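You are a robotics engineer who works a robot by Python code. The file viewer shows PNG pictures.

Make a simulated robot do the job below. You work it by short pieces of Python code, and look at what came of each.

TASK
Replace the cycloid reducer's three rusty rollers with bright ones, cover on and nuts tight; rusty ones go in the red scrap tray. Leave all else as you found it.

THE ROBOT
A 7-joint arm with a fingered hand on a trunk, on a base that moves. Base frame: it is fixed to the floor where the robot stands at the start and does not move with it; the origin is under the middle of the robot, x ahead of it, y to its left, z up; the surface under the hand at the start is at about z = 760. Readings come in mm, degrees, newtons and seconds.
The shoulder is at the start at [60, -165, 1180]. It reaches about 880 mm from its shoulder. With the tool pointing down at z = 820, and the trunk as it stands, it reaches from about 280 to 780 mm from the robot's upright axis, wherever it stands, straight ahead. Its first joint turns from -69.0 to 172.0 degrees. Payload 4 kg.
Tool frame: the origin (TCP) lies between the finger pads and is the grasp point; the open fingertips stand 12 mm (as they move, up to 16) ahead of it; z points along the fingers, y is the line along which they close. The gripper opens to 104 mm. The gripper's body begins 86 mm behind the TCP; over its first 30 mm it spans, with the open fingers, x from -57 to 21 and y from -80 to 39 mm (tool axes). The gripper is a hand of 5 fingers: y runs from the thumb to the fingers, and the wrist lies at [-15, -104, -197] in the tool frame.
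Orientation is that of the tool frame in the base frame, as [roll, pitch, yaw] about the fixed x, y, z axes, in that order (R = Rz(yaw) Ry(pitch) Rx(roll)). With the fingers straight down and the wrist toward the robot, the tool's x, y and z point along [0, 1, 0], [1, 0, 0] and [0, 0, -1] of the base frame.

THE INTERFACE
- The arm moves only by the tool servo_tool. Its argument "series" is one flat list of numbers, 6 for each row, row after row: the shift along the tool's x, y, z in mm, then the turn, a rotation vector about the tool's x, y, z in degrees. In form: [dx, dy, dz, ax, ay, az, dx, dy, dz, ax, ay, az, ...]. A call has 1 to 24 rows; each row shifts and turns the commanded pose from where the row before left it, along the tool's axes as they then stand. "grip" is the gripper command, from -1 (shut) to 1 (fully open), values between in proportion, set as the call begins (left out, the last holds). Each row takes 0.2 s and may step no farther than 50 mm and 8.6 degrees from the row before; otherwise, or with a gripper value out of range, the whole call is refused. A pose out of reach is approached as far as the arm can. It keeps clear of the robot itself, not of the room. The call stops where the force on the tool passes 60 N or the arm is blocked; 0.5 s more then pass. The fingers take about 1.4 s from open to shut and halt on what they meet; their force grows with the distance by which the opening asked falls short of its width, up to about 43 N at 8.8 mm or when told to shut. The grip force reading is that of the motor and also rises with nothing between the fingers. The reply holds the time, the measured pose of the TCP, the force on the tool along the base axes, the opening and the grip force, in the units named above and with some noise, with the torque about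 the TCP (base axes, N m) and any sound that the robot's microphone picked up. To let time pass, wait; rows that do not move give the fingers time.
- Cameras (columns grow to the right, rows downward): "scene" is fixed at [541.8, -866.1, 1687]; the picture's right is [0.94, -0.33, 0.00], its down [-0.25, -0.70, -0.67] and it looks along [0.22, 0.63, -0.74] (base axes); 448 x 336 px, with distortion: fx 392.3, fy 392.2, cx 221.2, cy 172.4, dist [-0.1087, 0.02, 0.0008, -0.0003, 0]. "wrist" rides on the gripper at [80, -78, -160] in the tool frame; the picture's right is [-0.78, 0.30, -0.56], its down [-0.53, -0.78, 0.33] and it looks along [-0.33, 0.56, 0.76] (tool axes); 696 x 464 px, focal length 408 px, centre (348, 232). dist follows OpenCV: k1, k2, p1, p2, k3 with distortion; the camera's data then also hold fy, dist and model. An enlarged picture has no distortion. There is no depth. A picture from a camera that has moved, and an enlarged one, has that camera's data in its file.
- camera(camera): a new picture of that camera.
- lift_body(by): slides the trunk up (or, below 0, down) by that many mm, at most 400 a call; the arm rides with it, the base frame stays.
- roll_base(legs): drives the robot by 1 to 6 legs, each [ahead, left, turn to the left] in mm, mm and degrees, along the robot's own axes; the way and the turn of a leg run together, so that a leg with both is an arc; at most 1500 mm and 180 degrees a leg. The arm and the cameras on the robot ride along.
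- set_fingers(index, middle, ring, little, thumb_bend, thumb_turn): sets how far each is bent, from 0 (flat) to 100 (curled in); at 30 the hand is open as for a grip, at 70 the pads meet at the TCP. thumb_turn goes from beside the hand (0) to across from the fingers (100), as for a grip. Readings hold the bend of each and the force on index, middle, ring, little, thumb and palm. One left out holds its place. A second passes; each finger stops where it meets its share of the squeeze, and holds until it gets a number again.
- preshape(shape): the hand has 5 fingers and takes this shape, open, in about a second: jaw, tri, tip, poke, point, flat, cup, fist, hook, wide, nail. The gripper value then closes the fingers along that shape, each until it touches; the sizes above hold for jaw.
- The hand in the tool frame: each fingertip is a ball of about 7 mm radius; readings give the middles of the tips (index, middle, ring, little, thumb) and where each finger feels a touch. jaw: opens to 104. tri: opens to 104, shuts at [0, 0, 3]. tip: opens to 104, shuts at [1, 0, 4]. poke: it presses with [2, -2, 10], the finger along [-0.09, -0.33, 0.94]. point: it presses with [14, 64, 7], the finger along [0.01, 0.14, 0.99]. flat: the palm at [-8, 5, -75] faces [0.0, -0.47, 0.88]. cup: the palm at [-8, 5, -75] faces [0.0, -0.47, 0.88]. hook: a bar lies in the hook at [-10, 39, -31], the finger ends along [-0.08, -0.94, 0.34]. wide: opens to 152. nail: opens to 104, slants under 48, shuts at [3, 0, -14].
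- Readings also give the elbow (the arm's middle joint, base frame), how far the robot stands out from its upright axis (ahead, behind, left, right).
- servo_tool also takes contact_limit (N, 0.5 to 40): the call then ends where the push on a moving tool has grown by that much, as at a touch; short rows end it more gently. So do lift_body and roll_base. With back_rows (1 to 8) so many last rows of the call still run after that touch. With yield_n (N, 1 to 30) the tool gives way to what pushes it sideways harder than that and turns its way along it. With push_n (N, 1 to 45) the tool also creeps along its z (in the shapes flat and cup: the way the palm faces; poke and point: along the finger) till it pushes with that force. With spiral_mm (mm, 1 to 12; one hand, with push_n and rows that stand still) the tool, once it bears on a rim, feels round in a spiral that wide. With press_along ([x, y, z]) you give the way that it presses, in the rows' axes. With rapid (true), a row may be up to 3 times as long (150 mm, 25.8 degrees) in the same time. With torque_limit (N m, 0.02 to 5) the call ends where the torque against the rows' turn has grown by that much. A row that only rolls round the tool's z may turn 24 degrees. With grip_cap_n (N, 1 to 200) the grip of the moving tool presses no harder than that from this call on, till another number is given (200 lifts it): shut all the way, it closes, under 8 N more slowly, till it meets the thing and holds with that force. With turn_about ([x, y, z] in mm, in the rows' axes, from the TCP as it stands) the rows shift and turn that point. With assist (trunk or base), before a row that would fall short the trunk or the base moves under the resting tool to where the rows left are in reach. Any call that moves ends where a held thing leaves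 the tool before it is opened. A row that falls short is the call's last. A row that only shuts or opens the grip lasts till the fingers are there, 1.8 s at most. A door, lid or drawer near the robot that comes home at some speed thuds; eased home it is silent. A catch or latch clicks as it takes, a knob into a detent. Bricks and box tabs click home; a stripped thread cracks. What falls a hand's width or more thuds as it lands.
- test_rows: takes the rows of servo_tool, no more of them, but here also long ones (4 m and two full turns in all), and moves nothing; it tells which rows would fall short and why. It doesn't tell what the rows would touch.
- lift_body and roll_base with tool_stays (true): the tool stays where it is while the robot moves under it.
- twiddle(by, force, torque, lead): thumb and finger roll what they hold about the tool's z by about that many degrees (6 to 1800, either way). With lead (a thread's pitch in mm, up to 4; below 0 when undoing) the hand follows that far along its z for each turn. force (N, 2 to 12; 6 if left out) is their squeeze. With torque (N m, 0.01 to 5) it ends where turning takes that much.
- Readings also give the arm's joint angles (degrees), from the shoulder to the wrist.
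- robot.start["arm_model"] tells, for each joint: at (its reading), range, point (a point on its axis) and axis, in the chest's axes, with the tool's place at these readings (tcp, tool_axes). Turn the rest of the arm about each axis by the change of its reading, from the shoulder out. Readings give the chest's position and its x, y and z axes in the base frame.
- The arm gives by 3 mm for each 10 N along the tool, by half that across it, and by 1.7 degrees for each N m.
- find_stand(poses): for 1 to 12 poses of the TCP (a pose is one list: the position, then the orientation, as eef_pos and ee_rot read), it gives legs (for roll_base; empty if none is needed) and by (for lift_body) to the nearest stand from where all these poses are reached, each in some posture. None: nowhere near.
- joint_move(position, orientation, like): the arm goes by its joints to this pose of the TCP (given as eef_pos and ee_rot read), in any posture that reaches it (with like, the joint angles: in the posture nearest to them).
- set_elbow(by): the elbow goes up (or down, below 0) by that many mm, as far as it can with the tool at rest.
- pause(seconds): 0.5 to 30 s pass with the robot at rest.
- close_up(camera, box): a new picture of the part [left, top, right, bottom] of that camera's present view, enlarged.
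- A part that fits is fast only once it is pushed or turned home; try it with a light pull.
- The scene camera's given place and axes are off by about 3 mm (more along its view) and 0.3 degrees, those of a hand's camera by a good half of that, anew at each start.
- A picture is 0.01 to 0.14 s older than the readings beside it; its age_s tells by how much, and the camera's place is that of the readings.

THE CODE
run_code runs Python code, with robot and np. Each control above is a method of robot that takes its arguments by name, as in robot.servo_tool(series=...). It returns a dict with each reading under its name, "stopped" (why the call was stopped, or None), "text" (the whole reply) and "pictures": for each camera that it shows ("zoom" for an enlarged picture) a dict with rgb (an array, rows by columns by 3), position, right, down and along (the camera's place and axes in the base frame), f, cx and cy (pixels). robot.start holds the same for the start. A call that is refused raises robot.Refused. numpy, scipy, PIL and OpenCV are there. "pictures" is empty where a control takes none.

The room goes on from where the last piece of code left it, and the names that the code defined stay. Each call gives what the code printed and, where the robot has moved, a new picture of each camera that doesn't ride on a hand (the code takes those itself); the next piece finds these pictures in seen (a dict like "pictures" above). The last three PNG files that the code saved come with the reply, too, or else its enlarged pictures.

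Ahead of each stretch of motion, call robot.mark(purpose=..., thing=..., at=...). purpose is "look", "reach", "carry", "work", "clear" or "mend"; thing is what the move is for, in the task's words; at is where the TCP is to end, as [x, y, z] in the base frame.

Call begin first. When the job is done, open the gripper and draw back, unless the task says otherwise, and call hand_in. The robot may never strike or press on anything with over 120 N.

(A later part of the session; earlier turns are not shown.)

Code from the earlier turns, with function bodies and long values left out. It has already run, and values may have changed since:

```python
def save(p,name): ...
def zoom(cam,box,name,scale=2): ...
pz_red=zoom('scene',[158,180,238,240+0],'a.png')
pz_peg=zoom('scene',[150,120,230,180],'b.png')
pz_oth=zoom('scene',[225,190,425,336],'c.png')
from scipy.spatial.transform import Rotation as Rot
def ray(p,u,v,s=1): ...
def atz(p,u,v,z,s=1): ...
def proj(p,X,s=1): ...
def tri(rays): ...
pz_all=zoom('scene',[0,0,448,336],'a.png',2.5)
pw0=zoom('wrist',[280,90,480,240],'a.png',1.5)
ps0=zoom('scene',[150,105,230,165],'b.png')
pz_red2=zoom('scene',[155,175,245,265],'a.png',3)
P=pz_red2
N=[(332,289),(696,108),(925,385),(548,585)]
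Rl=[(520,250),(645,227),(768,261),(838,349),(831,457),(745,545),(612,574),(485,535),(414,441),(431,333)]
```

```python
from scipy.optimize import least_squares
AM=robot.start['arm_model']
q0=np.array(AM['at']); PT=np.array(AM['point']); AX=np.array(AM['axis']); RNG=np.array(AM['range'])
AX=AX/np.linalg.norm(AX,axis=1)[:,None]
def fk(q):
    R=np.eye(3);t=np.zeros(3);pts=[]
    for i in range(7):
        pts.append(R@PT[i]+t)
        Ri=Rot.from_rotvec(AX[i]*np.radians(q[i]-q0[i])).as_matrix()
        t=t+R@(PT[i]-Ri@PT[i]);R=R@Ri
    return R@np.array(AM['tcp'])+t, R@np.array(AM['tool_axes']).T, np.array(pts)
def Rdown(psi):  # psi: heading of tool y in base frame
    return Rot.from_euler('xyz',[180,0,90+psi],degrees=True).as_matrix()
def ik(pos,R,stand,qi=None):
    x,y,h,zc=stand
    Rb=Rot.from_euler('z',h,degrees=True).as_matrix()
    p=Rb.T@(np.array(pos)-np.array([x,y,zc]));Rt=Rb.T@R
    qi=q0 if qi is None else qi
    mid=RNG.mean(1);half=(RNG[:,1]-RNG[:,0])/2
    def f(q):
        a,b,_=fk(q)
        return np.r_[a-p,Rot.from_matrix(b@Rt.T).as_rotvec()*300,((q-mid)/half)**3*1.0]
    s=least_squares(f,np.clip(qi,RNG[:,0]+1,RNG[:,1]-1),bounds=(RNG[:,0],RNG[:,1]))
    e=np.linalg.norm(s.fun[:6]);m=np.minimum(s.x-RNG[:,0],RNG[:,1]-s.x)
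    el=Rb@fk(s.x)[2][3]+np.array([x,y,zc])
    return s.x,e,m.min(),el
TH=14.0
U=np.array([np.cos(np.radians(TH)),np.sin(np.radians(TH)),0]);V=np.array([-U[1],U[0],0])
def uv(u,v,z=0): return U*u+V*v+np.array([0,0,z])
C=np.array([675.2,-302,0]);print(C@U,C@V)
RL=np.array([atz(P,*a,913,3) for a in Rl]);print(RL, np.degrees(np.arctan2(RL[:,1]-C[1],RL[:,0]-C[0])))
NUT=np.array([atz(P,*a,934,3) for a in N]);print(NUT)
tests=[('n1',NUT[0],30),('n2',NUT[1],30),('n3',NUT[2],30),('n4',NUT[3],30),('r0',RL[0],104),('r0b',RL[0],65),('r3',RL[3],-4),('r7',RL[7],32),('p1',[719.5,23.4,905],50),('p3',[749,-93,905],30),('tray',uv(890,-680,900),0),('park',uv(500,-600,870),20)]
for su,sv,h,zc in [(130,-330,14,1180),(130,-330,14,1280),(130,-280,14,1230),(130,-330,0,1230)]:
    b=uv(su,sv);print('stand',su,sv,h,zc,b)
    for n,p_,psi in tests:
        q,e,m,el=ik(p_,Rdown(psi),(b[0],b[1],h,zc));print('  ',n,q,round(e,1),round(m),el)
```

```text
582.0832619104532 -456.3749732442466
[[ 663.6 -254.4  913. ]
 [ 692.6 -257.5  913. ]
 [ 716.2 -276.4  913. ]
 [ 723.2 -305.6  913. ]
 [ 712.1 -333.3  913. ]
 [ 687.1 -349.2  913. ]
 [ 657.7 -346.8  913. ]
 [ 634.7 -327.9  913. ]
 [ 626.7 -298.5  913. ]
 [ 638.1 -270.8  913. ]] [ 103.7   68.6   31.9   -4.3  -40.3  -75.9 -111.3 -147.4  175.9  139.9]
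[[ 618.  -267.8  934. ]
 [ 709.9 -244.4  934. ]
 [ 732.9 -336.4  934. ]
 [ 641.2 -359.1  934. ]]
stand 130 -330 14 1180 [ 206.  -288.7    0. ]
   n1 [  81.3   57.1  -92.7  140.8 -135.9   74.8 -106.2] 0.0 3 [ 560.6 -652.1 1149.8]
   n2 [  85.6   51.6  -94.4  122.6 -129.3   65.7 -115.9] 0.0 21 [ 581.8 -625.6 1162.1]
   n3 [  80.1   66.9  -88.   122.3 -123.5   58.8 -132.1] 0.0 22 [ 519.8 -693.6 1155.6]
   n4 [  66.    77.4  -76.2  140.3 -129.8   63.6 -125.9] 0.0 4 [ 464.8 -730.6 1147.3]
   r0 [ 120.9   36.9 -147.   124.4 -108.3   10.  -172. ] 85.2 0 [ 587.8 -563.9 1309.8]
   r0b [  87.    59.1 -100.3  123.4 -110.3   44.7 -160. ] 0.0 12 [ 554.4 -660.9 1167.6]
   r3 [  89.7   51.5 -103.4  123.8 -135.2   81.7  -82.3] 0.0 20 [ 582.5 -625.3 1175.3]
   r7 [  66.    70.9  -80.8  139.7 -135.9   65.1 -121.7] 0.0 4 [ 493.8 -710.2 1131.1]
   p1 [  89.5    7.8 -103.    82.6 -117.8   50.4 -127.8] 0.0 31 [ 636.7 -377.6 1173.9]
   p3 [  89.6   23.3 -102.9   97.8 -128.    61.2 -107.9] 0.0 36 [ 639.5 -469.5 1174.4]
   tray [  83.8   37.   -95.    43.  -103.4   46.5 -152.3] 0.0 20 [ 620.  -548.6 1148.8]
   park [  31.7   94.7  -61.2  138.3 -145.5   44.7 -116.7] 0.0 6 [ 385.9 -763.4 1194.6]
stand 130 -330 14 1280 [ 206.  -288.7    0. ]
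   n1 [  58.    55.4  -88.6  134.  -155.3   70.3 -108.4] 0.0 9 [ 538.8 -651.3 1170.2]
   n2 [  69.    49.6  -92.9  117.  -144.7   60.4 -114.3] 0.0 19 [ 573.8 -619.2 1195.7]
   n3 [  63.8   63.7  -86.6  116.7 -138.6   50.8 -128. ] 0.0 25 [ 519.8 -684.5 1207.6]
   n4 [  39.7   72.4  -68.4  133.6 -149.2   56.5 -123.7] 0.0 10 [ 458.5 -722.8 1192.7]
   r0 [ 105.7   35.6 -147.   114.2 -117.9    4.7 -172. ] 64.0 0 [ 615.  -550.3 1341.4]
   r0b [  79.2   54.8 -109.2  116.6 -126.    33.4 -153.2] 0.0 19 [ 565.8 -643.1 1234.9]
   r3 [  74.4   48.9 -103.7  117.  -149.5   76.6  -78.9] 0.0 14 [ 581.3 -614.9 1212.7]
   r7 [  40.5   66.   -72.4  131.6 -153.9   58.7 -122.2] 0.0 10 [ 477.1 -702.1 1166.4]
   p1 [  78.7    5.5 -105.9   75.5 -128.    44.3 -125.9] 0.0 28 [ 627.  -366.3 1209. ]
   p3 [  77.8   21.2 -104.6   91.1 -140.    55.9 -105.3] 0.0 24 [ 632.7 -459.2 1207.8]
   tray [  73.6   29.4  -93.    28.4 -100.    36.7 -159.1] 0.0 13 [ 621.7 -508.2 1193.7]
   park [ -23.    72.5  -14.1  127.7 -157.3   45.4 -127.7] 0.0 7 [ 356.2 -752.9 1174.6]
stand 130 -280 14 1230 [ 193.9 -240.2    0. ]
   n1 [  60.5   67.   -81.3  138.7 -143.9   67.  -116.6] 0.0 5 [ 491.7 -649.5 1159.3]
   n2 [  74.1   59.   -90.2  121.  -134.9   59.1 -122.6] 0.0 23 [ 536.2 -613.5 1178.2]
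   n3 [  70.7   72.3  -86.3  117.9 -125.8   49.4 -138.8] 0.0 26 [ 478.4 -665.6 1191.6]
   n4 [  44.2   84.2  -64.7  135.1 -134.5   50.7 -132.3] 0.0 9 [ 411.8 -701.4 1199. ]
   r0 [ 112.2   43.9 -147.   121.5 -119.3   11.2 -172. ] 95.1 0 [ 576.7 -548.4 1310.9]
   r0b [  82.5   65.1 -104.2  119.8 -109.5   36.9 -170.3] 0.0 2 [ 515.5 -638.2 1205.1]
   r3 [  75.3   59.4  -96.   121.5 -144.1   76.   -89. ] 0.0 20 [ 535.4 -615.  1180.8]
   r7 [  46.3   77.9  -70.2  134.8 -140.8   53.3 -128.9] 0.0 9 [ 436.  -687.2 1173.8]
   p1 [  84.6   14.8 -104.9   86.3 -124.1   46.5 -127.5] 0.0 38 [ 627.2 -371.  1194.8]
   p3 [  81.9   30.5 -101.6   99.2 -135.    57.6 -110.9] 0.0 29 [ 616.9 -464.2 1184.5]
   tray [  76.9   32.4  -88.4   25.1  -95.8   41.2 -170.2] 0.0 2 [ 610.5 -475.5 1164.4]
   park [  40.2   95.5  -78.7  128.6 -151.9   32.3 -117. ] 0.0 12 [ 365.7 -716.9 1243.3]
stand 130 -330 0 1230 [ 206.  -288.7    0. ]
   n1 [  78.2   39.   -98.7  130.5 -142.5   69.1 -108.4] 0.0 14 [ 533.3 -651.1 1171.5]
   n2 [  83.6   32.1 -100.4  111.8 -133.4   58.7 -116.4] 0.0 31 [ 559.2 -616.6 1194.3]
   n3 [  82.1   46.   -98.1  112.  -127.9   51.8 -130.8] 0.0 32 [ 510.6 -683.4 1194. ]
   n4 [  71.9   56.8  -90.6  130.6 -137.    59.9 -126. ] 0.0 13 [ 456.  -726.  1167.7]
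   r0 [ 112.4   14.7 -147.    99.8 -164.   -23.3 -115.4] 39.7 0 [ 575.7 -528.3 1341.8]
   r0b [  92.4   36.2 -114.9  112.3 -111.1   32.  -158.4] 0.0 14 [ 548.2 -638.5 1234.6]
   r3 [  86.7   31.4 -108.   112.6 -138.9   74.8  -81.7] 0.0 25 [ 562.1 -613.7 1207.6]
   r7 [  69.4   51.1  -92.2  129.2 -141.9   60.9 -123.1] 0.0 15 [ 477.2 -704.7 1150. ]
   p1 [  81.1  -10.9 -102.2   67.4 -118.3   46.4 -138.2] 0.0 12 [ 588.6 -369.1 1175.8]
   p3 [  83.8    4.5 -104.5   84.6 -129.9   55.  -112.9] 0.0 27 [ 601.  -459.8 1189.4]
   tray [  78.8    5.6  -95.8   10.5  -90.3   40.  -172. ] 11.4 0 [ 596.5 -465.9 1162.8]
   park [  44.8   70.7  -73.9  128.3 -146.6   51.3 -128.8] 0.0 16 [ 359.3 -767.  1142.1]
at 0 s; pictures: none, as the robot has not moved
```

```python
for su,sv,h,zc in [(120,-340,14,1230),(100,-380,14,1230),(100,-380,5,1230),(100,-380,14,1180)]:
    b=uv(su,sv);print('stand',su,sv,h,zc,b)
    for n,p_,psis in [('r0',RL[0],(-76,-55,60,75)),('r3',RL[3],(-4,)),('r7',RL[7],(32,10)),('n4',NUT[3],(-30,0,30)),('n1',NUT[0],(-30,0,30)),('p1',[719.5,23.4,905],(-76,0,30,60)),('p2',[695,-65,905],(-76,-4,30)),('tray',uv(890,-680,900),(-76,-30,0,30))]:
      for psi in psis:
        q,e,m,el=ik(p_,Rdown(psi),(b[0],b[1],h,zc));print('  ',n,psi,q,round(e,1),round(m),el)
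```

```text
2]
   n4 30 [  57.3   72.7  -77.   136.3 -140.1   61.  -123. ] 0.0 8 [ 471.  -730.4 1170.1]
   n1 -30 [ 104.6   22.1 -125.1  127.3 -116.1   90.7  -27.8] 0.0 17 [ 625.1 -479.7 1300.8]
   n1 0 [  92.9   38.3 -115.5  134.8 -139.2   88.1  -61.4] 0.0 9 [ 610.9 -569.5 1236.8]
   n1 30 [  71.8   53.9  -92.9  136.1 -145.5   73.  -105.9] 0.0 8 [ 556.7 -651.4 1162.6]
   p1 -76 [  76.2  -23.   -90.    34.8 -121.9  108.8  -34.4] 46.3 0 [ 544.7 -227.6 1158.1]
   p1 0 [  84.8   -8.6 -107.1   67.5 -126.5   76.9  -79.1] 0.0 14 [ 598.3 -298.  1195.3]
   p1 30 [  84.1    0.7 -105.    75.8 -129.3   59.5 -104.5] 0.0 24 [ 617.8 -349.3 1191.1]
   p1 60 [  84.7    5.4 -105.4   74.  -112.1   40.7 -144.3] 0.0 28 [ 625.1 -376.6 1194.5]
   p2 -76 [  86.5  -15.7 -113.2   50.8  -93.1  104.6  -24.2] 0.0 7 [ 578.7 -261.7 1203.7]
   p2 -4 [  90.3    3.6 -112.6   90.5 -125.9   80.4  -64.9] 0.0 27 [ 624.7 -366.7 1225.4]
   p2 30 [  84.9   15.5 -106.1   97.3 -135.7   63.3  -97.8] 0.0 28 [ 632.3 -436.1 1196.3]
   tray -76 [  78.7    9.3  -91.6    7.  -126.    74.9  -84.2] 43.3 5 [ 624.6 -400.2 1164.4]
   tray -30 [  80.1   22.8 -100.1   26.5 -114.8   53.9 -117.8] 0.0 25 [ 627.6 -479.8 1172.8]
   tray 0 [  78.7   30.9  -94.1   33.1 -101.6   41.6 -155.9] 0.0 16 [ 618.9 -527.1 1170.5]
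   tray 30 [  85.1   40.7 -109.7   53.2  -90.    29.5 -172. ] 62.1 0 [ 604.2 -582.5 1201.4]
stand 100 -380 14 1230 [ 189.  -344.5    0. ]
   r0 -76 [  98.7    7.2 -122.3   91.2  -87.2   95.4   -9.7] 0.0 20 [ 617.1 -433.4 1272.2]
   r0 -55 [  99.7   10.  -122.5  100.2  -99.7   92.5  -21.1] 0.0 23 [ 618.8 -449.9 1277.2]
   r0 60 [  82.8   46.8 -103.5  115.5 -124.5   43.1 -143.3] 0.0 28 [ 577.9 -658.  1195.4]
   r0 75 [  89.    45.7 -110.5  110.8 -104.5   33.8 -170.4] 0.0 2 [ 582.7 -652.6 1219.9]
   r3 -4 [  86.8   39.2 -108.1  113.3 -138.2   78.6  -76.2] 0.0 26 [ 598.8 -617.6 1209.6]
   r7 32 [  65.5   57.4  -88.3  131.1 -145.6   66.  -114.6] 0.0 13 [ 527.5 -713.2 1148.7]
   r7 10 [  78.    49.5 -103.   131.9 -148.3   80.9  -84. ] 0.0 12 [ 566.2 -672.7 1177.6]
   n4 -30 [ 100.5   35.9 -122.1  128.1 -124.2   92.5  -38.9] 0.0 16 [ 602.8 -601.4 1272.7]
   n4 0 [  83.8   52.4 -105.3  134.  -143.6   85.4  -76.7] 0.0 10 [ 560.7 -686.  1201.9]
   n4 30 [  66.2   63.6  -85.2  133.3 -141.3   65.2 -117.4] 0.0 11 [ 506.3 -739.  1164.4]
   n1 -30 [ 104.4   15.2 -123.3  119.9 -112.    89.4  -28.9] 0.0 24 [ 616.5 -481.6 1303. ]
   n1 0 [  96.4   28.9 -117.1  128.2 -134.1   85.7  -57.9] 0.0 16 [ 616.1 -559.8 1256.1]
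   n1 30 [  78.6   44.6  -98.8  130.7 -143.7   73.3 -100.3] 0.0 13 [ 581.4 -646.9 1177.7]
   p1 -76 [  76.9  -23.   -90.    36.  -121.2  105.7  -33.4] 81.6 0 [ 535.8 -271.1 1161.6]
   p1 0 [  81.7  -17.2 -104.3   51.6 -127.1   74.9  -86.4] 0.0 6 [ 560.8 -297.9 1180. ]
   p1 30 [  82.4   -7.3 -103.4   62.8 -126.6   57.8 -110.2] 0.0 16 [ 590.2 -348.8 1182.3]
   p1 60 [  82.4   -2.6 -102.6   61.3 -107.8   41.4 -151.8] 0.0 20 [ 600.8 -374.8 1182. ]
   p2 -76 [  75.3  -23.   -90.1   34.  -122.6  112.2  -35. ] 8.8 0 [ 533.8 -271.6 1153.3]
   p2 -4 [  87.9   -2.8 -110.2   79.6 -125.2   80.1  -69.6] 0.0 20 [ 603.5 -373.7 1211.9]
   p2 30 [  85.1    8.2 -106.    87.8 -132.6   61.6  -99.8] 0.0 31 [ 618.6 -436.6 1196.6]
   tray -76 [  79.     6.1  -92.5    7.  -125.6   75.5  -81.5] 56.9 5 [ 611.8 -424.9 1165.3]
   tray -30 [  78.6    9.9  -97.5    7.2 -112.    52.  -125.6] 3.4 5 [ 614.8 -447.2 1161.9]
   tray 0 [  78.5   22.5  -93.1   23.7 -100.9   42.2 -157.7] 0.0 14 [ 616.8 -521.9 1166.1]
   tray 30 [  83.8   35.4 -107.3   48.6  -90.    31.  -172. ] 58.1 0 [ 605.3 -596.4 1194.3]
stand 100 -380 5 1230 [ 189.  -344.5    0. ]
   r0 -76 [  96.7   -3.  -119.4   84.3  -88.8   97.1  -14.3] 0.0 18 [ 593.  -438.3 1260.6]
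   r0 -55 [  97.8    0.2 -119.5   94.  -100.7   93.1  -25.8] 0.0 22 [ 595.4 -457.  1267.3]
   r0 60 [  87.5   34.  -108.6  109.9 -120.4   39.2 -144.5] 0.0 27 [ 566.1 -650.8 1212.2]
   r0 75 [ 104.1   26.  -130.1  105.1  -90.8   17.6 -172. ] 0.3 0 [ 576.5 -610.5 1294.9]
   r3 -4 [  88.7   27.1 -109.8  107.6 -135.9   75.4  -77.6] 0.0 28 [ 581.8 -613.4 1217.3]
   r7 32 [  72.5   45.9  -94.8  126.1 -143.2   64.1 -115.5] 0.0 18 [ 518.  -711.6 1154.1]
   r7 10 [  82.3   37.9 -106.4  126.9 -145.7   77.8  -84.5] 0.0 17 [ 552.9 -671.3 1188.1]
   n4 -30 [ 101.5   24.3 -121.5  122.8 -122.1   88.8  -41. ] 0.0 21 [ 582.2 -599.1 1283.9]
   n4 0 [  88.    40.2 -108.6  129.  -141.    81.9  -76.7] 0.0 15 [ 548.4 -683.3 1215.5]
   n4 30 [  74.2   51.7  -92.6  128.4 -139.2   63.8 -118.1] 0.0 16 [ 499.1 -737.2 1168.4]
   n1 -30 [ 103.2    6.  -120.3  114.6 -112.1   88.4  -33.4] 0.0 27 [ 593.4 -492.  1298.8]
   n1 0 [  97.    18.4 -116.1  123.1 -132.5   82.3  -60.5] 0.0 21 [ 593.4 -564.4 1262.2]
   n1 30 [  82.3   33.3 -101.9  125.5 -141.3   70.1 -101.4] 0.0 18 [ 565.4 -647.2 1187.7]
   p1 -76 [  75.6  -23.   -90.    48.1 -122.4  104.1  -31. ] 121.4 0 [ 541.5 -326.4 1155.2]
   p1 0 [  71.9  -23.   -90.    51.2 -144.5   77.8  -94.7] 20.7 0 [ 535.9 -326.9 1135.9]
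   p1 30 [  79.3  -19.4 -100.9   52.9 -126.4   56.4 -118.1] 0.0 4 [ 555.4 -344.7 1169.2]
   p1 60 [  79.2  -15.3  -99.3   50.7 -104.9   42.7 -162.1] 0.0 8 [ 565.9 -366.9 1167.3]
   p2 -76 [  74.2  -23.   -90.    47.2 -123.6  111.6  -31.7] 48.1 0 [ 539.5 -326.5 1147.8]
   p2 -4 [  84.3  -13.  -106.8   72.2 -128.    79.9  -76. ] 0.0 10 [ 575.4 -379.9 1193. ]
   p2 30 [  83.4   -2.6 -104.6   80.9 -131.2   60.1 -105.4] 0.0 20 [ 591.7 -438.8 1187.1]
   tray -76 [  79.    -3.2  -89.9    7.  -130.1   74.   -81. ] 77.8 5 [ 587.5 -434.9 1166.3]
   tray -30 [  78.3    0.3  -91.     7.  -121.    50.8 -124.6] 24.8 5 [ 590.3 -455.6 1162.1]
   tray 0 [  78.1    4.6  -87.4    7.  -100.1   40.6 -168.7] 14.8 3 [ 592.9 -481.2 1161.8]
   tray 30 [  83.7   22.7 -108.    43.7  -90.    30.6 -172. ] 70.2 0 [ 587.1 -588.5 1189.9]
stand 100 -380 14 1180 [ 189.  -344.5    0. ]
   r0 -76 [ 106.3    7.4 -122.5   93.7  -81.1   96.1  -11.3] 0.0 19 [ 609.1 -436.6 1266. ]
   r0 -55 [ 107.3   10.3 -122.1  102.7  -93.3   92.7  -23. ] 0.0 22 [ 610.  -454.  1271.6]
   r0 60 [  88.4   48.  -101.3  118.2 -116.9   47.  -145.6] 0.0 26 [ 576.5 -663.6 1170.6]
   r0 75 [  94.5   47.2 -108.3  113.4  -98.    38.3 -172. ] 0.0 0 [ 578.4 -660.  1194. ]
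   r3 -4 [  93.9   40.1 -107.6  116.  -131.3   80.4  -77.9] 0.0 28 [ 597.3 -622.2 1193.8]
   r7 32 [  76.2   58.5  -90.2  134.2 -136.6   68.5 -114.4] 0.0 10 [ 535.  -715.1 1134.6]
   r7 10 [  87.6   50.1 -103.1  135.  -139.    82.4  -84.3] 0.0 9 [ 569.6 -674.5 1167. ]
   n4 -30 [ 109.1   36.6 -121.1  130.4 -116.1   92.6  -41.3] 0.0 14 [ 592.2 -607.5 1264.1]
   n4 0 [  93.8   52.9 -105.4  136.5 -134.    86.6  -77.6] 0.0 7 [ 560.3 -688.4 1190.4]
   n4 30 [  77.4   64.7  -87.2  135.7 -131.8   68.  -118. ] 0.0 8 [ 511.1 -741.1 1146.5]
   n1 -30 [ 112.3   16.  -121.3  122.  -104.7   89.   -31.7] 0.0 22 [ 603.6 -489.7 1297.5]
   n1 0 [ 104.6   29.6 -115.   130.5 -125.4   85.4  -59.5] 0.0 13 [ 608.6 -565.2 1249.8]
   n1 30 [  88.4   44.9  -98.9  133.1 -134.3   74.4 -100. ] 0.0 11 [ 585.7 -647.2 1170.8]
   p1 -76 [  82.3  -23.   -90.    37.1 -116.7  109.2  -33.8] 77.5 0 [ 540.8 -269.8 1139.8]
   p1 0 [  87.9  -16.1 -103.3   55.3 -122.1   77.8  -86.9] 0.0 7 [ 568.  -302.6 1164.5]
   p1 30 [  88.    -6.3 -101.9   66.  -121.8   60.8 -111.2] 0.0 17 [ 595.7 -353.5 1165.2]
   p1 60 [  87.1   -1.3 -100.4   64.6 -104.9   45.4 -151.8] 0.0 20 [ 606.  -381.  1160.3]
   p2 -76 [  82.1  -23.   -93.1   35.4 -114.3  115.   -34.7] 4.0 0 [ 540.5 -269.9 1137.6]
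   p2 -4 [  94.6   -2.1 -109.2   82.4 -119.2   81.4  -70.5] 0.0 21 [ 604.6 -377.2 1201.5]
   p2 30 [  91.     9.  -104.6   90.6 -126.6   63.7 -101.1] 0.0 32 [ 620.9 -440.7 1182. ]
   tray -76 [  83.     6.1  -92.     7.  -125.7   79.4  -84.1] 50.5 5 [ 615.4 -423.7 1139. ]
   tray -30 [  84.1   16.   -99.5   19.9 -112.9   58.4 -121. ] 0.0 18 [ 622.4 -482.4 1144. ]
   tray 0 [  83.5   26.5  -94.4   31.7 -102.4   47.  -153.7] 0.0 18 [ 618.1 -544.4 1144.3]
   tray 30 [  88.1   37.1 -105.7   51.4  -90.    36.  -172. ] 55.8 0 [ 603.8 -605.4 1166.3]
at 0 s; pictures: none, as the robot has not moved
```

```python
robot.mark(purpose='reach',thing='cover nut',at=[618,-268,930])
r=robot.roll_base(legs=[[155,-344,14.2]]);print(r['text'])
r=robot.preshape(shape='tip');print(r['text'])
pw=robot.camera(camera='wrist')['pictures']['wrist'];save(pw,'w.png')
```

```text
time: 3.0
eef_pos: [592.2, -112.4, 1104.4]
ee_rot: [-180.0, -0.1, 104.0]
contact_force: [-0.5, -0.1, 0.5]
ft_torque: [-0.02, 0.01, 0.0]
finger_gap: 103.8
grasp_force: 0.0
shape: jaw
bend: [30.0, 30.0, 30.0, 30.0, 30.0, 97.0]
finger forces: [0.0, 0.1, 0.0, 0.0, 0.1, 0.0]
fingertips: [[6.0, 57.9, 3.7], [-11.4, 58.6, 4.1], [-27.7, 59.2, 0.0], [-43.3, 56.7, -18.6], [0.5, -58.5, 1.8]]
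joint angles: [108.6, 12.6, -84.6, 113.3, -106.2, 98.1, -81.2]
elbow: [613.0, -448.2, 1288.2]
trunk travel left (down, up): [-675.0, 235.0]
robot x, y, heading: [195.3, -328.1, 14.0]
stands out: [515.0, 240.0, 240.0, 281.0]
chest position: [196.9, -328.2, 1180.0]
chest axes: [[0.9696, 0.2447, -0.0027], [-0.2447, 0.9696, 0.0013], [0.0029, -0.0006, 1.0]]
time: 3.9
eef_pos: [591.8, -112.2, 1104.5]
ee_rot: [-180.0, -0.1, 104.0]
contact_force: [0.2, 0.6, 0.5]
ft_torque: [0.0, 0.03, -0.03]
finger_gap: 97.7
grasp_force: 0.1
shape: tip
bend: [31.0, 90.0, 92.0, 92.0, 30.0, 97.0]
finger forces: [0.1, 0.0, 0.0, 0.0, 0.0, 0.0]
fingertips: [[-0.1, 58.1, 1.8], [-8.5, -3.5, -44.0], [-24.8, -8.0, -51.5], [-37.0, -9.2, -55.6], [0.5, -58.5, 1.8]]
joint angles: [108.6, 12.5, -84.6, 113.3, -106.2, 98.1, -81.2]
elbow: [613.0, -448.2, 1288.2]
trunk travel left (down, up): [-675.0, 235.0]
robot x, y, heading: [195.5, -328.4, 14.0]
stands out: [505.0, 240.0, 240.0, 280.0]
chest position: [196.8, -328.2, 1180.0]
chest axes: [[0.9695, 0.2449, -0.0025], [-0.2449, 0.9695, 0.001], [0.0027, -0.0004, 1.0]]
at 5 s; pictures: scene, w.png
```

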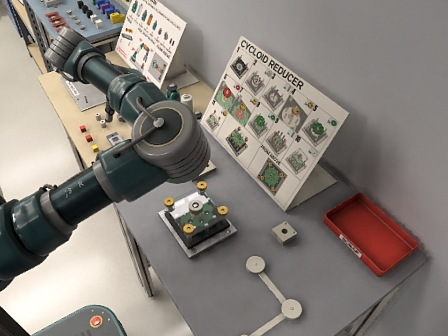

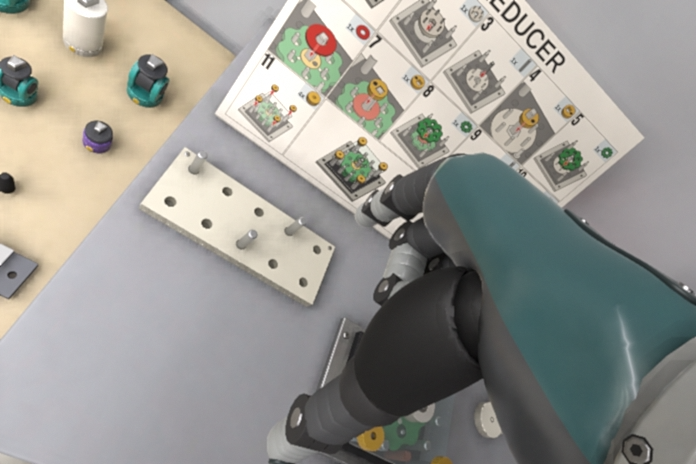

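```python
pw_peg=zoom('wrist',[130,140,350,310],'a.png',2)
pw_h=zoom('wrist',[250,150,550,464],'b.png',2)
```

```text
at 8 s; pictures: a.png, b.png
```

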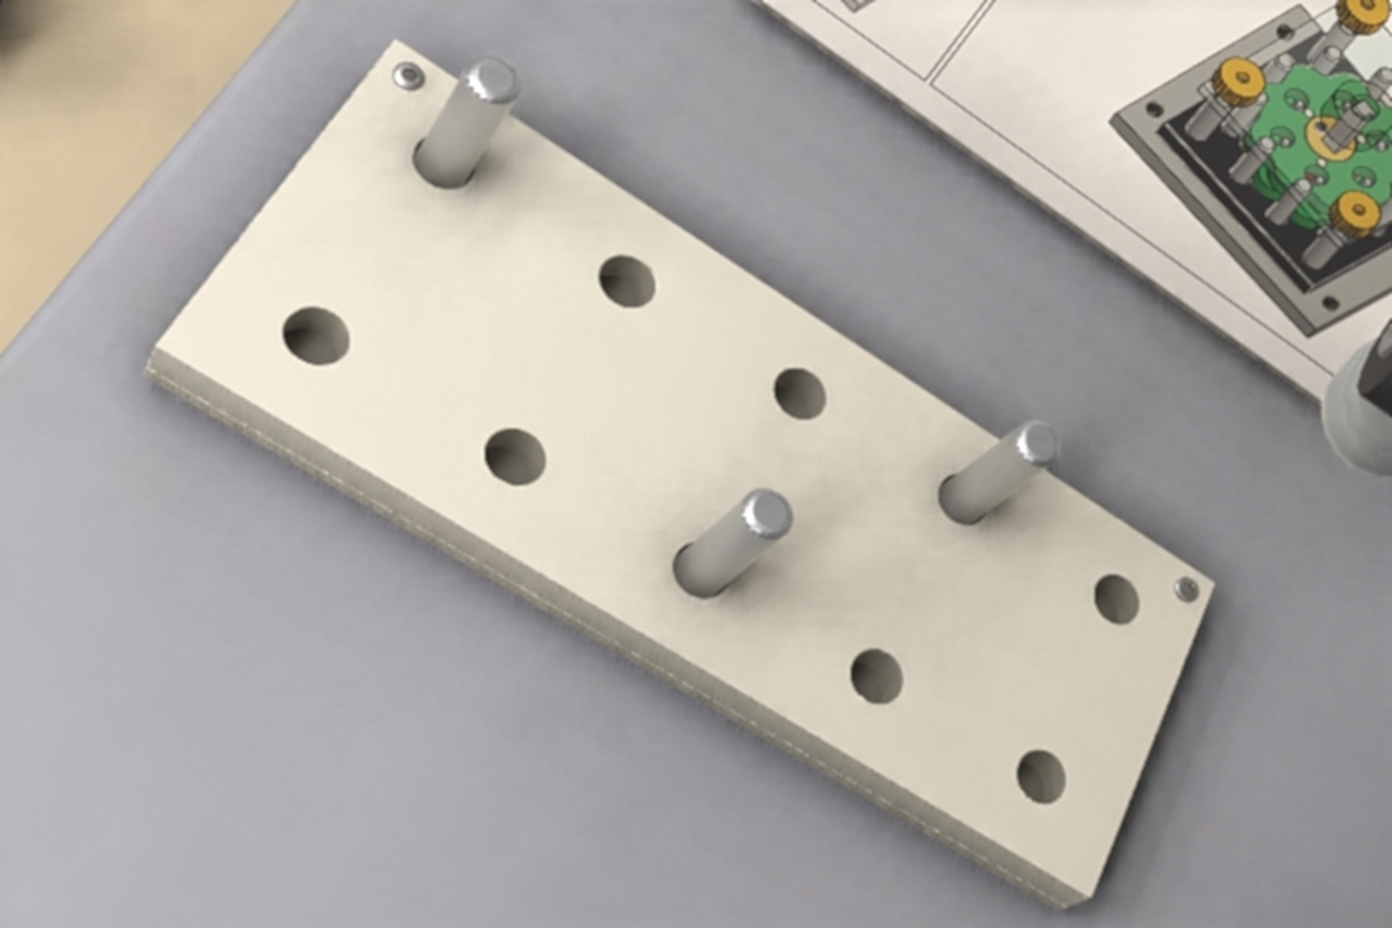

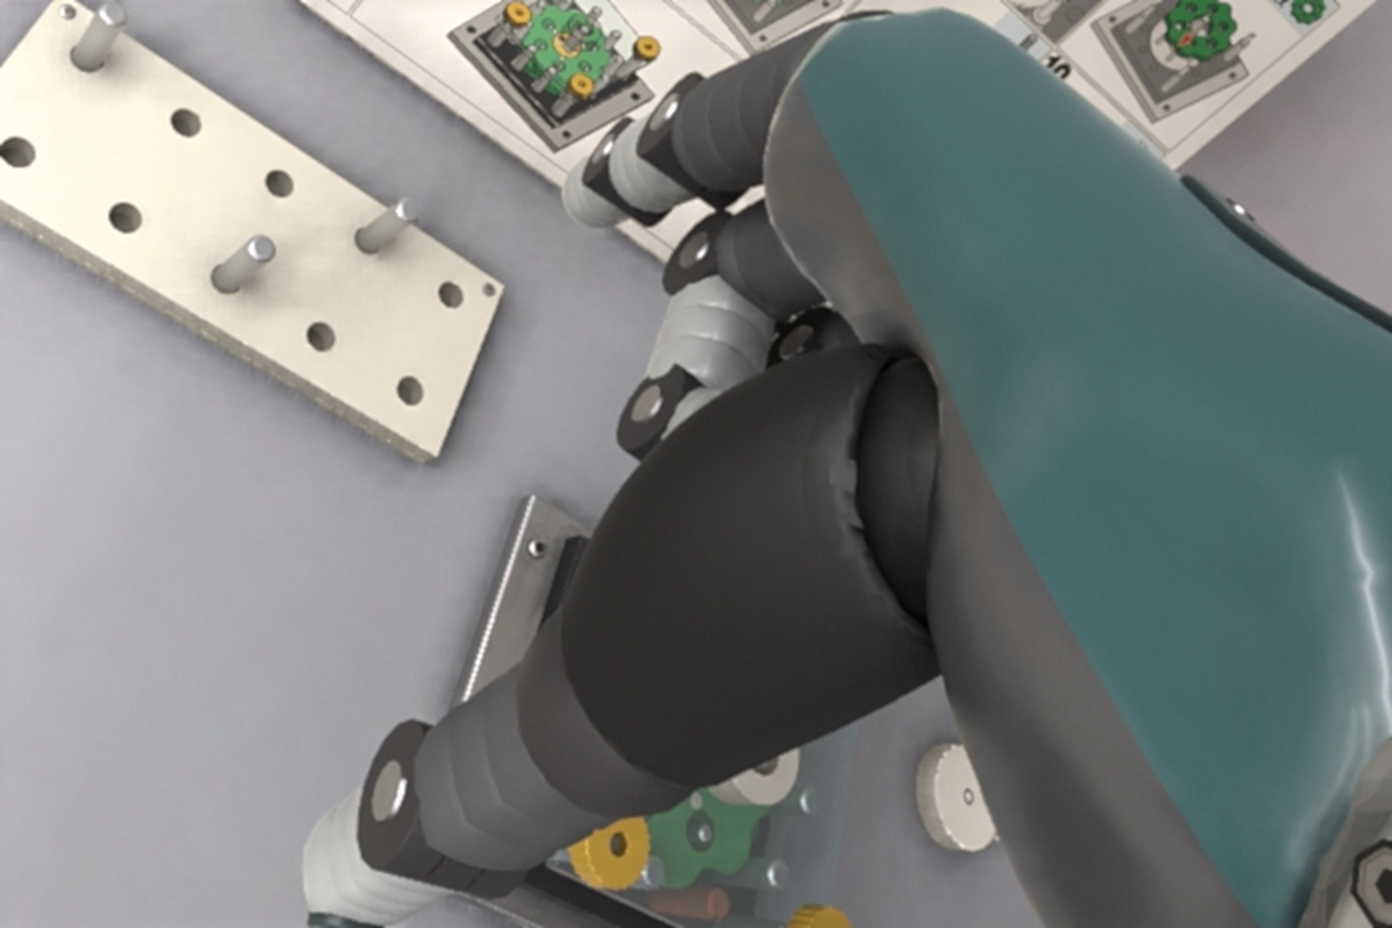

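```python
for n,a,b in [('p1',(492,79),(323,64)),('p2',(767,512),(323,298)),('p3',(1038,442),(553,321)),('h1',(316,336),(188,216)),('h5',(1041,776),(489,578)),('h10',(1116,599),(640,507))]:
    print(n,tri([ray(pw_peg,*a,2),ray(pz_peg,*b,2)]))
print('p1 w-w',tri([ray(pw_peg,492,79,2),ray(pw0,511,398,1.5)]))
for n,a,b in [('n1',(618,845),(332,289)),('screw',(707,0),(0,0)),('screw',(538,547),(663,205)),('r7',(716,903),(485,535)),('knob',(766,762),(626,330))]:
    print(n,tri([ray(pw_h,*a,2),ray(pz_red2,*b,3)]))
print(tri([ray(pw_h,968,796,2),ray(pz_oth,132,323,2)]))
print(proj(pw_h,[706.3,-222.2,874],2),proj(pw_h,[608.8,-247,874],2))
```

```text
p1 (array([719.5,  22.2, 910.1]), [np.float64(0.3157585064825343), np.float64(0.31575850648267256)])
p2 (array([695.9, -65.2, 909.2]), [np.float64(0.7001859066213921), np.float64(0.7001859066210995)])
p3 (array([749.4, -92.8, 908.7]), [np.float64(0.46894455212899894), np.float64(0.46894455212908603)])
h1 (array([676. ,  11.2, 877.4]), [np.float64(0.8414982046677343), np.float64(0.8414982046678523)])
h5 (array([ 715.8, -142.3,  874.4]), [np.float64(0.9123049865523993), np.float64(0.9123049865524994)])
h10 (array([ 759.5, -131.4,  874.2]), [np.float64(0.6501180861806282), np.float64(0.6501180861804798)])
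p1 w-w (array([722.5,  23.2, 906.2]), [np.float64(0.06365380649086545), np.float64(0.06365380649084396)])
n1 (array([ 619.4, -267.3,  934. ]), [np.float64(1.3455162490855308), np.float64(1.3455162490856392)])
screw (array([ 623.5, -149.6, 1057.3]), [np.float64(108.54883510473121), np.float64(108.54883510473104)])
screw (array([ 707.5, -219.8,  872.1]), [np.float64(0.7719235983967333), np.float64(0.7719235983966272)])
r7 (array([ 636.1, -326.2,  911.1]), [np.float64(1.2296593085030314), np.float64(1.229659308502932)])
knob (array([ 675. , -303.2,  937.4]), [np.float64(0.4579589192101967), np.float64(0.45795891921003407)])
(array([ 770. , -464.5,  868.6]), [np.float64(1.0335036968398101), np.float64(1.0335036968397973)])
[542.6 554.7] [453.7 832.5]
at 8 s; pictures: none, as the robot has not moved
```

```python
ST={'r':r}
def rd():
    return ST['r']
def pose(r=None):
    r=r or rd()
    return np.array(r['eef_pos'],float), Rot.from_euler('xyz',r['ee_rot'],degrees=True).as_matrix()
def show(r):
    ST['r']=r
    print('t',r['time'],'pos',r['eef_pos'],'rot',r['ee_rot'],'F',r['contact_force'],'T',r['ft_torque'],'gap',r['finger_gap'],'gf',r['grasp_force'],'stop',r['stopped'])
    print('   tips',r['fingertips'][0],r['fingertips'][4],'ff',r['finger forces'],'q',r['joint angles'])
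    known=('time','eef_pos','ee_rot','contact_force','ft_torque','finger_gap','grasp_force','shape','bend','finger forces','fingertips','joint angles','elbow','trunk travel','robot x','stands out','chest ')
    for l in r['text'].split('\n'):
        if not l.startswith(known): print('   >>',l)
    return r
def g_of(mm): return float(np.clip(mm/52-1,-1,1))
def rows_from(poses,start=None):
    p,R=start or pose();out=[]
    for p2,R2 in poses:
        out+=list(R.T@(p2-p))+list(np.degrees(Rot.from_matrix(R.T@R2).as_rotvec()))
        p,R=p2,R2
    return [float(x) for x in out]
def plan(wps,step=40,astep=8,blend=25,start=None,ease=True):
    # wps: list of (pos, psi or R); corners rounded; eased at the ends
    p,R=start or pose()
    Ps=[p];Rs=[R]
    for w,o in wps:
        Ps.append(np.array(w,float));Rs.append(Rs[-1] if o is None else (Rdown(o) if np.isscalar(o) else o))
    dp=[];dr=[]
    for i in range(len(Ps)-1):
        rv=Rot.from_matrix(Rs[0].T@Rs[i]).as_rotvec();rv2=Rot.from_matrix(Rs[0].T@Rs[i+1]).as_rotvec()
        n=max(2,int(max(np.linalg.norm(Ps[i+1]-Ps[i]),np.degrees(np.linalg.norm(rv2-rv))*step/astep)*2))
        for t in np.arange(n)/n:
            dp.append(Ps[i]*(1-t)+Ps[i+1]*t);dr.append(rv*(1-t)+rv2*t)
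    dp.append(Ps[-1]);dr.append(rv2)
    D=np.c_[np.array(dp),np.array(dr)]
    k=int(min(blend*2,len(D)//3))
    if k>1 and len(wps)>1:
        Dp=np.r_[2*D[0]-D[k:0:-1],D,2*D[-1]-D[-2:-k-2:-1]]
        ker=np.ones(2*k+1)/(2*k+1)
        D=np.array([np.convolve(Dp[:,j],ker,'valid') for j in range(6)]).T
    ds=np.maximum(np.linalg.norm(np.diff(D[:,:3],axis=0),axis=1)/step,np.degrees(np.linalg.norm(np.diff(D[:,3:],axis=0),axis=1))/astep)+1e-9
    s=np.r_[0,np.cumsum(ds)];L=s[-1]
    n=max(1,int(np.ceil(L)))
    w=np.ones(n)
    if ease:
        n=max(2,int(np.ceil(L+1.2)));w=np.ones(n);w[0]=0.5;w[-1]=0.3
        if n>3: w[-2]=0.75
        while L/w.sum()>1: w=np.r_[w[:1],1,w[1:]]
    ss=np.cumsum(w)/w.sum()*L
    out=[]
    for x in ss:
        d=np.array([np.interp(x,s,D[:,j]) for j in range(6)])
        out.append((d[:3],Rs[0]@Rot.from_rotvec(d[3:]).as_matrix()))
    return out
def go(wps,gap=None,step=40,astep=8,blend=25,hold=0,test=False,ease=True,**kw):
    ps=plan(wps,step,astep,blend,ease=ease)
    rows=rows_from(ps)+[0.0]*6*hold
    if test:
        print(len(rows)//6,robot.test_rows(series=rows[:144])['text']);return
    if gap is not None: kw['grip']=g_of(gap)
    for i in range(0,len(rows),144):
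        r=robot.servo_tool(series=rows[i:i+144],**kw)
        if r['stopped']: break
    return show(r)
def wpic(name='w.png'):
    p=robot.camera(camera='wrist')['pictures']['wrist']
    if name: save(p,name)
    return p
def zat(X,half,name,scale=1.5,cam='wrist'):
    p=robot.camera(camera=cam)['pictures'][cam];u,v=proj(p,X)
    H,W=p['rgb'].shape[:2];hh=half*H/W
    u=np.clip(u,half,W-half);v=np.clip(v,hh,H-hh)
    return zoom(cam,[int(round(u-half)),int(round(v-hh)),int(round(u+half)),int(round(v+hh))],name,scale)
n1=np.array([618.7,-267.5,934])
robot.mark(purpose='reach',thing='cover nut',at=[618.7,-267.5,935])
go([(n1+[0,0,40],14)],test=True)
go([(n1+[0,0,40],14)],gap=46)
pw=wpic();pzA=zat(n1,110,'a.png')
```

```text
7 every row is in reach
fingertips at the last pose, as now bent (base frame): [[673.0, -251.0, 972.0], [616.0, -275.0, 1022.0], [616.0, -292.0, 1030.0], [617.0, -303.0, 1036.0], [559.0, -280.0, 973.0]]
t 11.3 pos [618.9, -265.3, 975.3] rot [-180.0, -0.1, 104.0] F [0.0, 0.7, 0.1] T [0.03, -0.03, -0.02] gap 44.5 gf 0.1 stop None
   tips [0.4, 30.2, 3.8] [-0.2, -31.7, 3.3] ff [0.0, 0.1, 0.1, 0.0, 0.0, 0.0] q [96.1, 41.7, -97.8, 136.7, -126.4, 88.1, -82.7]
   >> joints allow a turn about the tool's z of: [290.0, -60.0]
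at 11 s; pictures: scene, w.png, a.png
```

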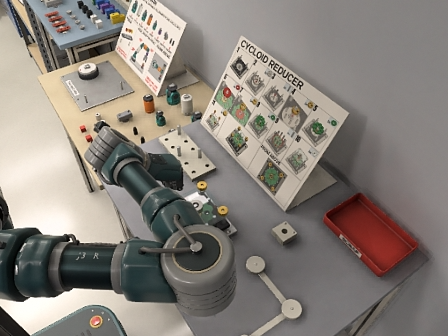

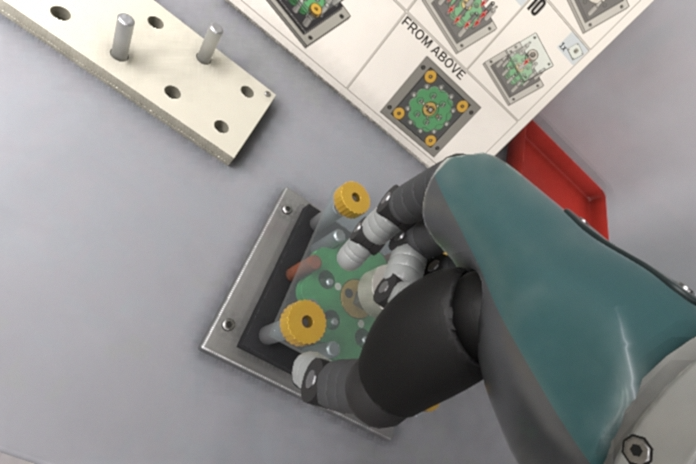

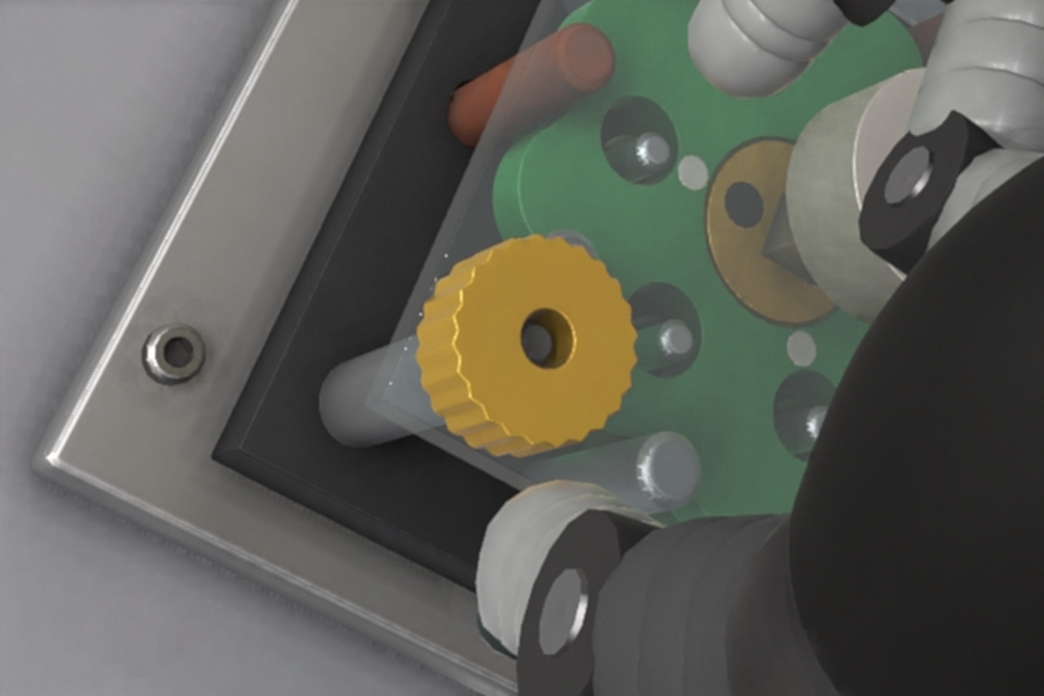

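```python
pzB=zat([709.9,-244.4,925],90,'b.png')
pzC=zoom('wrist',[40,0,280,160],'c.png',2)
print(pzA['position'],pzB['position'])
print('n1',tri([ray(pzA,549,338,1.5),ray(pz_red2,332,289,3)]),tri([ray(pzA,549,338,1.5),ray(pw_h,618,845,2)]))
print('r0',tri([ray(pzA,587,57,1.5),ray(pz_red2,520,250,3)]))
print('r8',tri([ray(pzA,668,468,1.5),ray(pz_red2,414,441,3)]))
print('screw',tri([ray(pzA,178,351,1.5),ray(pz_red2,296,391,3)]))
```

```text
[ 523.6 -207.3 1135.9] [ 523.6 -207.3 1135.9]
n1 (array([ 619.2, -268.8,  936.4]), [np.float64(1.5089783648754413), np.float64(1.5089783648752229)]) (array([ 622.9, -270. ,  930.4]), [np.float64(0.7632737543788586), np.float64(0.7632737543789075)])
r0 (array([ 663.9, -256.2,  916. ]), [np.float64(0.850300113173251), np.float64(0.8503001131730782)])
r8 (array([ 628. , -298.9,  914.6]), [np.float64(1.5729608882557717), np.float64(1.5729608882559891)])
screw (array([ 610.3, -246.2,  874.3]), [np.float64(1.7583190590674738), np.float64(1.7583190590674789)])
at 11 s; pictures: b.png, c.png
```

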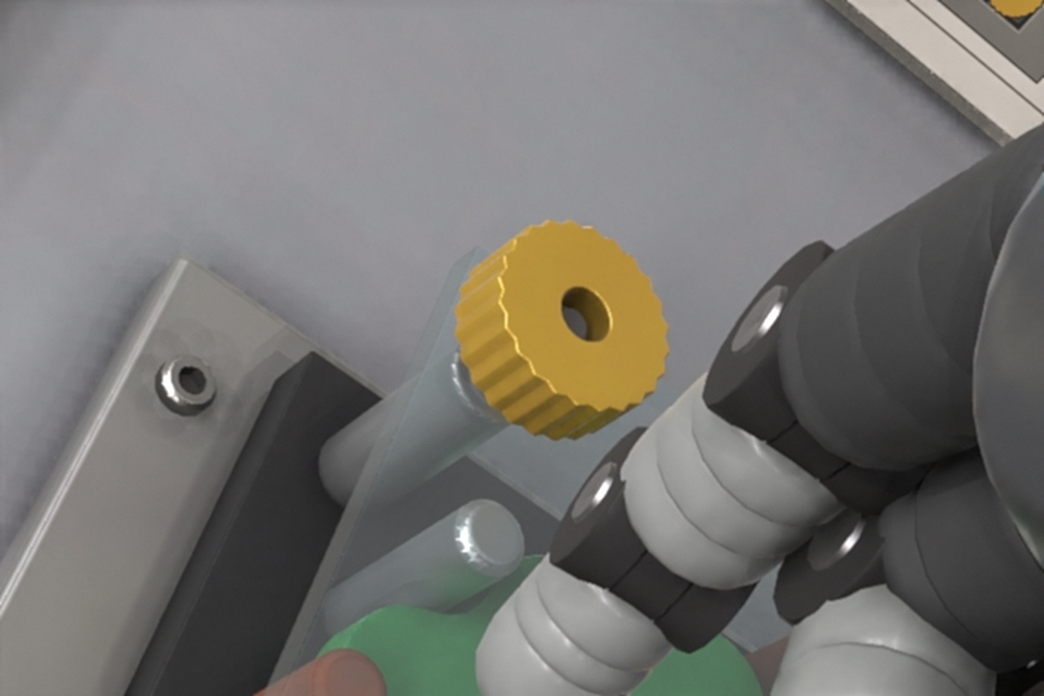

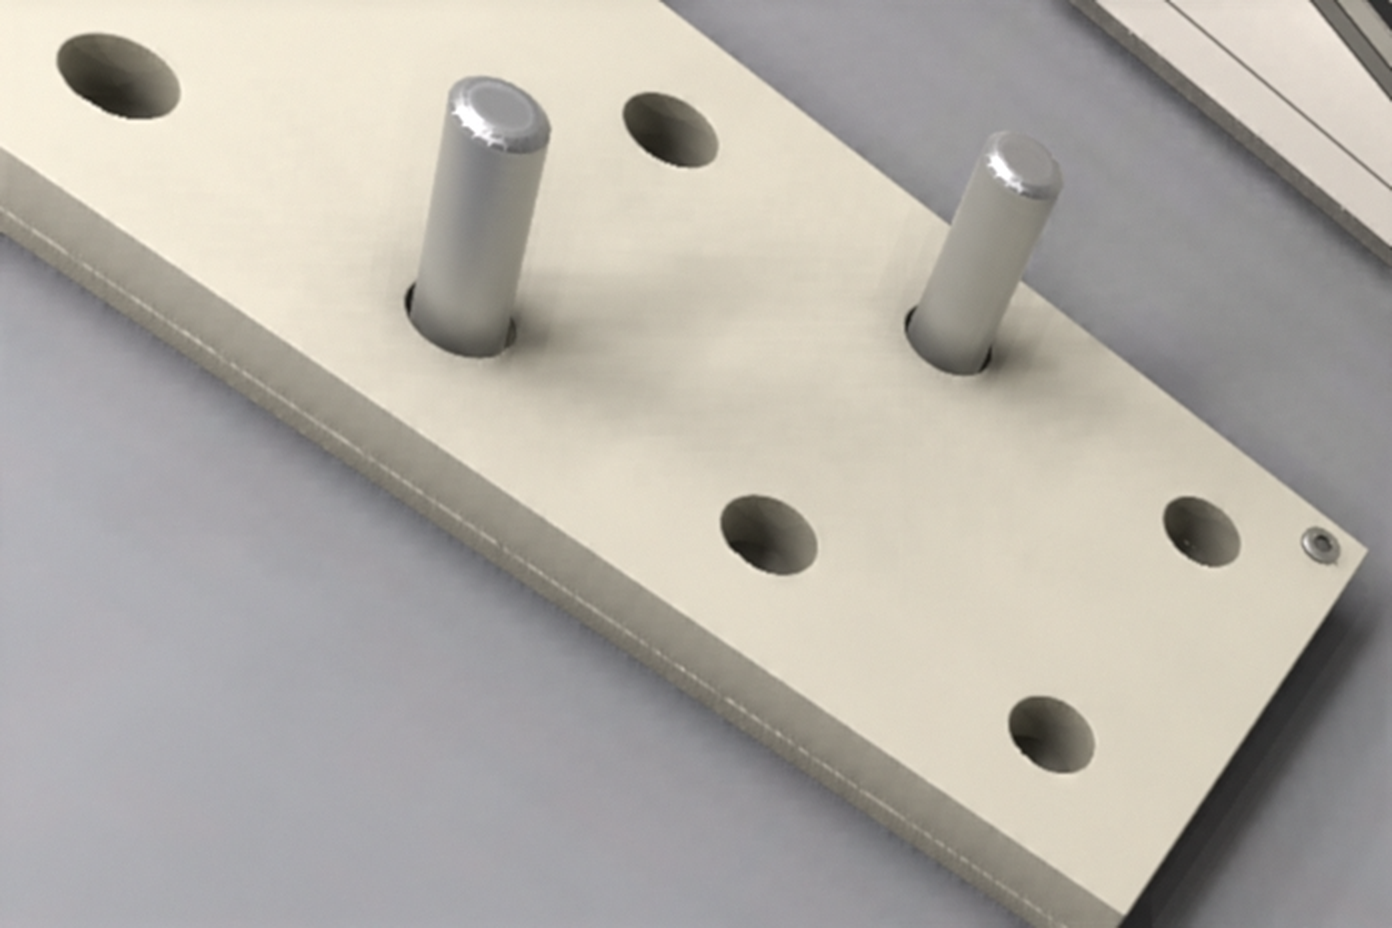

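```python
OBS=[]
def ob(name,p,u,v,s,kind,view,sig=1.2): OBS.append((name,{k:p[k] for k in p if k!='rgb'},u,v,s,kind,view,sig))
for n,a in dict(p1=(323,64),p2=(323,298),p3=(553,321),h1=(188,216),h2=(259,301),h4=(409,482),h5=(489,578),h7=(404,238),h8=(479,324),h10=(640,507)).items(): ob(n,pz_peg,*a,2,'s',0)
ob('pc1',ps0,353,261,2,'s',0);ob('pc2',ps0,101,366,2,'s',0);ob('bl',ps0,586,196,2,'s',0)
for n,a in dict(n1=(332,289),n2=(696,108),n3=(925,385),n4=(548,585),s1=(296,391),s2=(663,205),s3=(994,619),s4=(609,835),knob=(626,330)).items(): ob(n,pz_red2,*a,3,'s',0,1.5)
for i,a in enumerate(Rl): ob('r%d'%i,pz_red2,*a,3,'s',0,2)
ob('p1',pw0,511,398,1.5,'w',1);ob('pc1',pw0,392,373,1.5,'w',1);ob('pc2',pw0,363,610,1.5,'w',1,2);ob('bl',pw0,441,206,1.5,'w',1)
for n,a in dict(p1=(492,79),p2=(767,512),p3=(1038,442),h1=(316,336),h2=(515,456),h4=(877,676),h5=(1041,776),h7=(627,281),h8=(800,393),h10=(1116,599),pc1=(395,39),pc2=(156,346)).items(): ob(n,pw_peg,*a,2,'w',2)
for n,a in dict(n1=(618,845),s2=(538,547),r7=(716,903)).items(): ob(n,pw_h,*a,2,'w',2,1.5)
for n,a in dict(n1=(549,338),r0=(587,57),r8=(668,468),s1=(178,351)).items(): ob(n,pzA,*a,1.5,'w',3,1.5)
for n,a in dict(n2=(587,314),s2=(191,381),r1=(493,535)).items(): ob(n,pzB,*a,1.5,'w',3,1.5)
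for n,a in dict(p2=(502,106),p3=(1026,159),h2=(118,76),h4=(769,535),h5=(1051,734),h8=(671,130),h10=(1202,531)).items(): ob(n,pzC,*a,2,'w',3,1.5)
def corr(p,x):
    M=np.array([p['right'],p['down'],p['along']]).T
    M2=M@Rot.from_rotvec(np.radians(x[3:6])).as_matrix()
    q=dict(p);q['position']=np.array(p['position'])+M@x[:3];q['right'],q['down'],q['along']=M2.T
    return q
def bundle(verbose=True):
    names=sorted({o[0] for o in OBS});views=sorted({o[6] for o in OBS if o[5]=='w'})
    X0=[]
    for n in names:
        oo=[o for o in OBS if o[0]==n]
        if len({o[6] for o in oo})>1: X0.append(tri([ray(o[1],o[2],o[3],o[4]) for o in oo])[0])
        else: X0.append(atz(oo[0][1],oo[0][2],oo[0][3],{'n':934,'r':913,'s':873,'k':937}.get(n[0],875),oo[0][4]))
    nv=len(views)
    def f(x):
        xs,xw=x[:6],x[6:12];xv=x[12:12+6*nv].reshape(-1,6);X=dict(zip(names,x[12+6*nv:].reshape(-1,3)))
        res=[xs/np.array([2.5,2.5,4,.25,.25,.25]),xw/np.array([1.3,1.3,2,.15,.15,.15]),(xv/np.array([.3,.3,.3,.04,.04,.04])).ravel()]
        for n,p,u,v,s,k,vi,sig in OBS:
            q=corr(p,xs if k=='s' else xw+xv[views.index(vi)])
            res.append((proj(q,X[n],s)-[u,v])/sig)
        for grp in (['n1','n2','n3','n4'],['s1','s2','s3','s4'],['r%d'%i for i in range(10)],[n for n in names if n[0]=='h' or n[:2]=='pc'],['p1','p2','p3'],[n for n in names if n[0]=='t']):
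            z=np.array([X[n][2] for n in grp if n in X])
            if len(z)>1: res.append((z-z.mean())/0.15)
        cn=np.mean([X['n%d'%i] for i in (1,2,3,4)],0);cr=np.mean([X['r%d'%i] for i in range(10)],0)
        res.append((cn-cr)[:2]/0.3);res.append((cn-X['knob'])[:2]/0.3)
        return np.concatenate(res)
    s=least_squares(f,np.r_[np.zeros(12+6*nv),np.ravel(X0)],loss='soft_l1')
    X=dict(zip(names,s.x[12+6*nv:].reshape(-1,3)))
    cov=np.linalg.pinv(s.jac.T@s.jac);sd=np.sqrt(np.diag(cov))
    if verbose:
        print('scene',np.round(s.x[:6],2).tolist(),'wrist',np.round(s.x[6:12],2).tolist(),'sd',np.round(sd[6:12],2).tolist(),'rms',np.sqrt(np.mean(s.fun**2)))
        for n,sdd in zip(names,sd[12+6*nv:].reshape(-1,3)):
            if n[0] in 'nrpkt' and n[:2]!='pc': print(n,X[n],sdd)
    return s.x[:6],s.x[6:12],X
XS,XW,X=bundle()
```

```text
scene [1.06, -1.2, 5.31, -0.09, 0.12, -0.15] wrist [-0.05, 0.17, -0.42, -0.12, 0.4, -0.14] sd [1.23, 1.23, 1.83, 0.11, 0.14, 0.11] rms 0.48382659387017046
knob [ 678.6 -304.4  937.8] [1.5 1.5 1.9]
n1 [ 621.5 -270.5  935.6] [1.5 1.4 1.8]
n2 [ 712.6 -247.7  935.7] [1.5 1.4 1.8]
n3 [ 735.6 -338.4  935.6] [1.5 1.5 1.8]
n4 [ 644.5 -361.1  935.6] [1.5 1.5 1.8]
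p1 [722.2  20.  908.5] [1.5 1.6 1.9]
p2 [698.6 -67.9 908.6] [1.5 1.5 1.9]
p3 [751.8 -95.6 908.6] [1.5 1.5 1.9]
r0 [ 666.4 -258.2  914.4] [1.5 1.4 1.8]
r1 [ 696.3 -260.1  914.4] [1.5 1.4 1.8]
r2 [ 719.1 -278.8  914.4] [1.6 1.6 1.8]
r3 [ 726.1 -307.7  914.4] [1.6 1.6 1.8]
r4 [ 715.1 -335.1  914.4] [1.6 1.6 1.8]
r5 [ 690.2 -351.   914.4] [1.6 1.6 1.8]
r6 [ 661.1 -348.7  914.4] [1.6 1.6 1.8]
r7 [ 638.1 -329.6  914.3] [1.5 1.6 1.8]
r8 [ 630.2 -300.8  914.4] [1.5 1.5 1.8]
r9 [ 641.5 -273.4  914.4] [1.5 1.6 1.8]
at 11 s; pictures: none, as the robot has not moved
```

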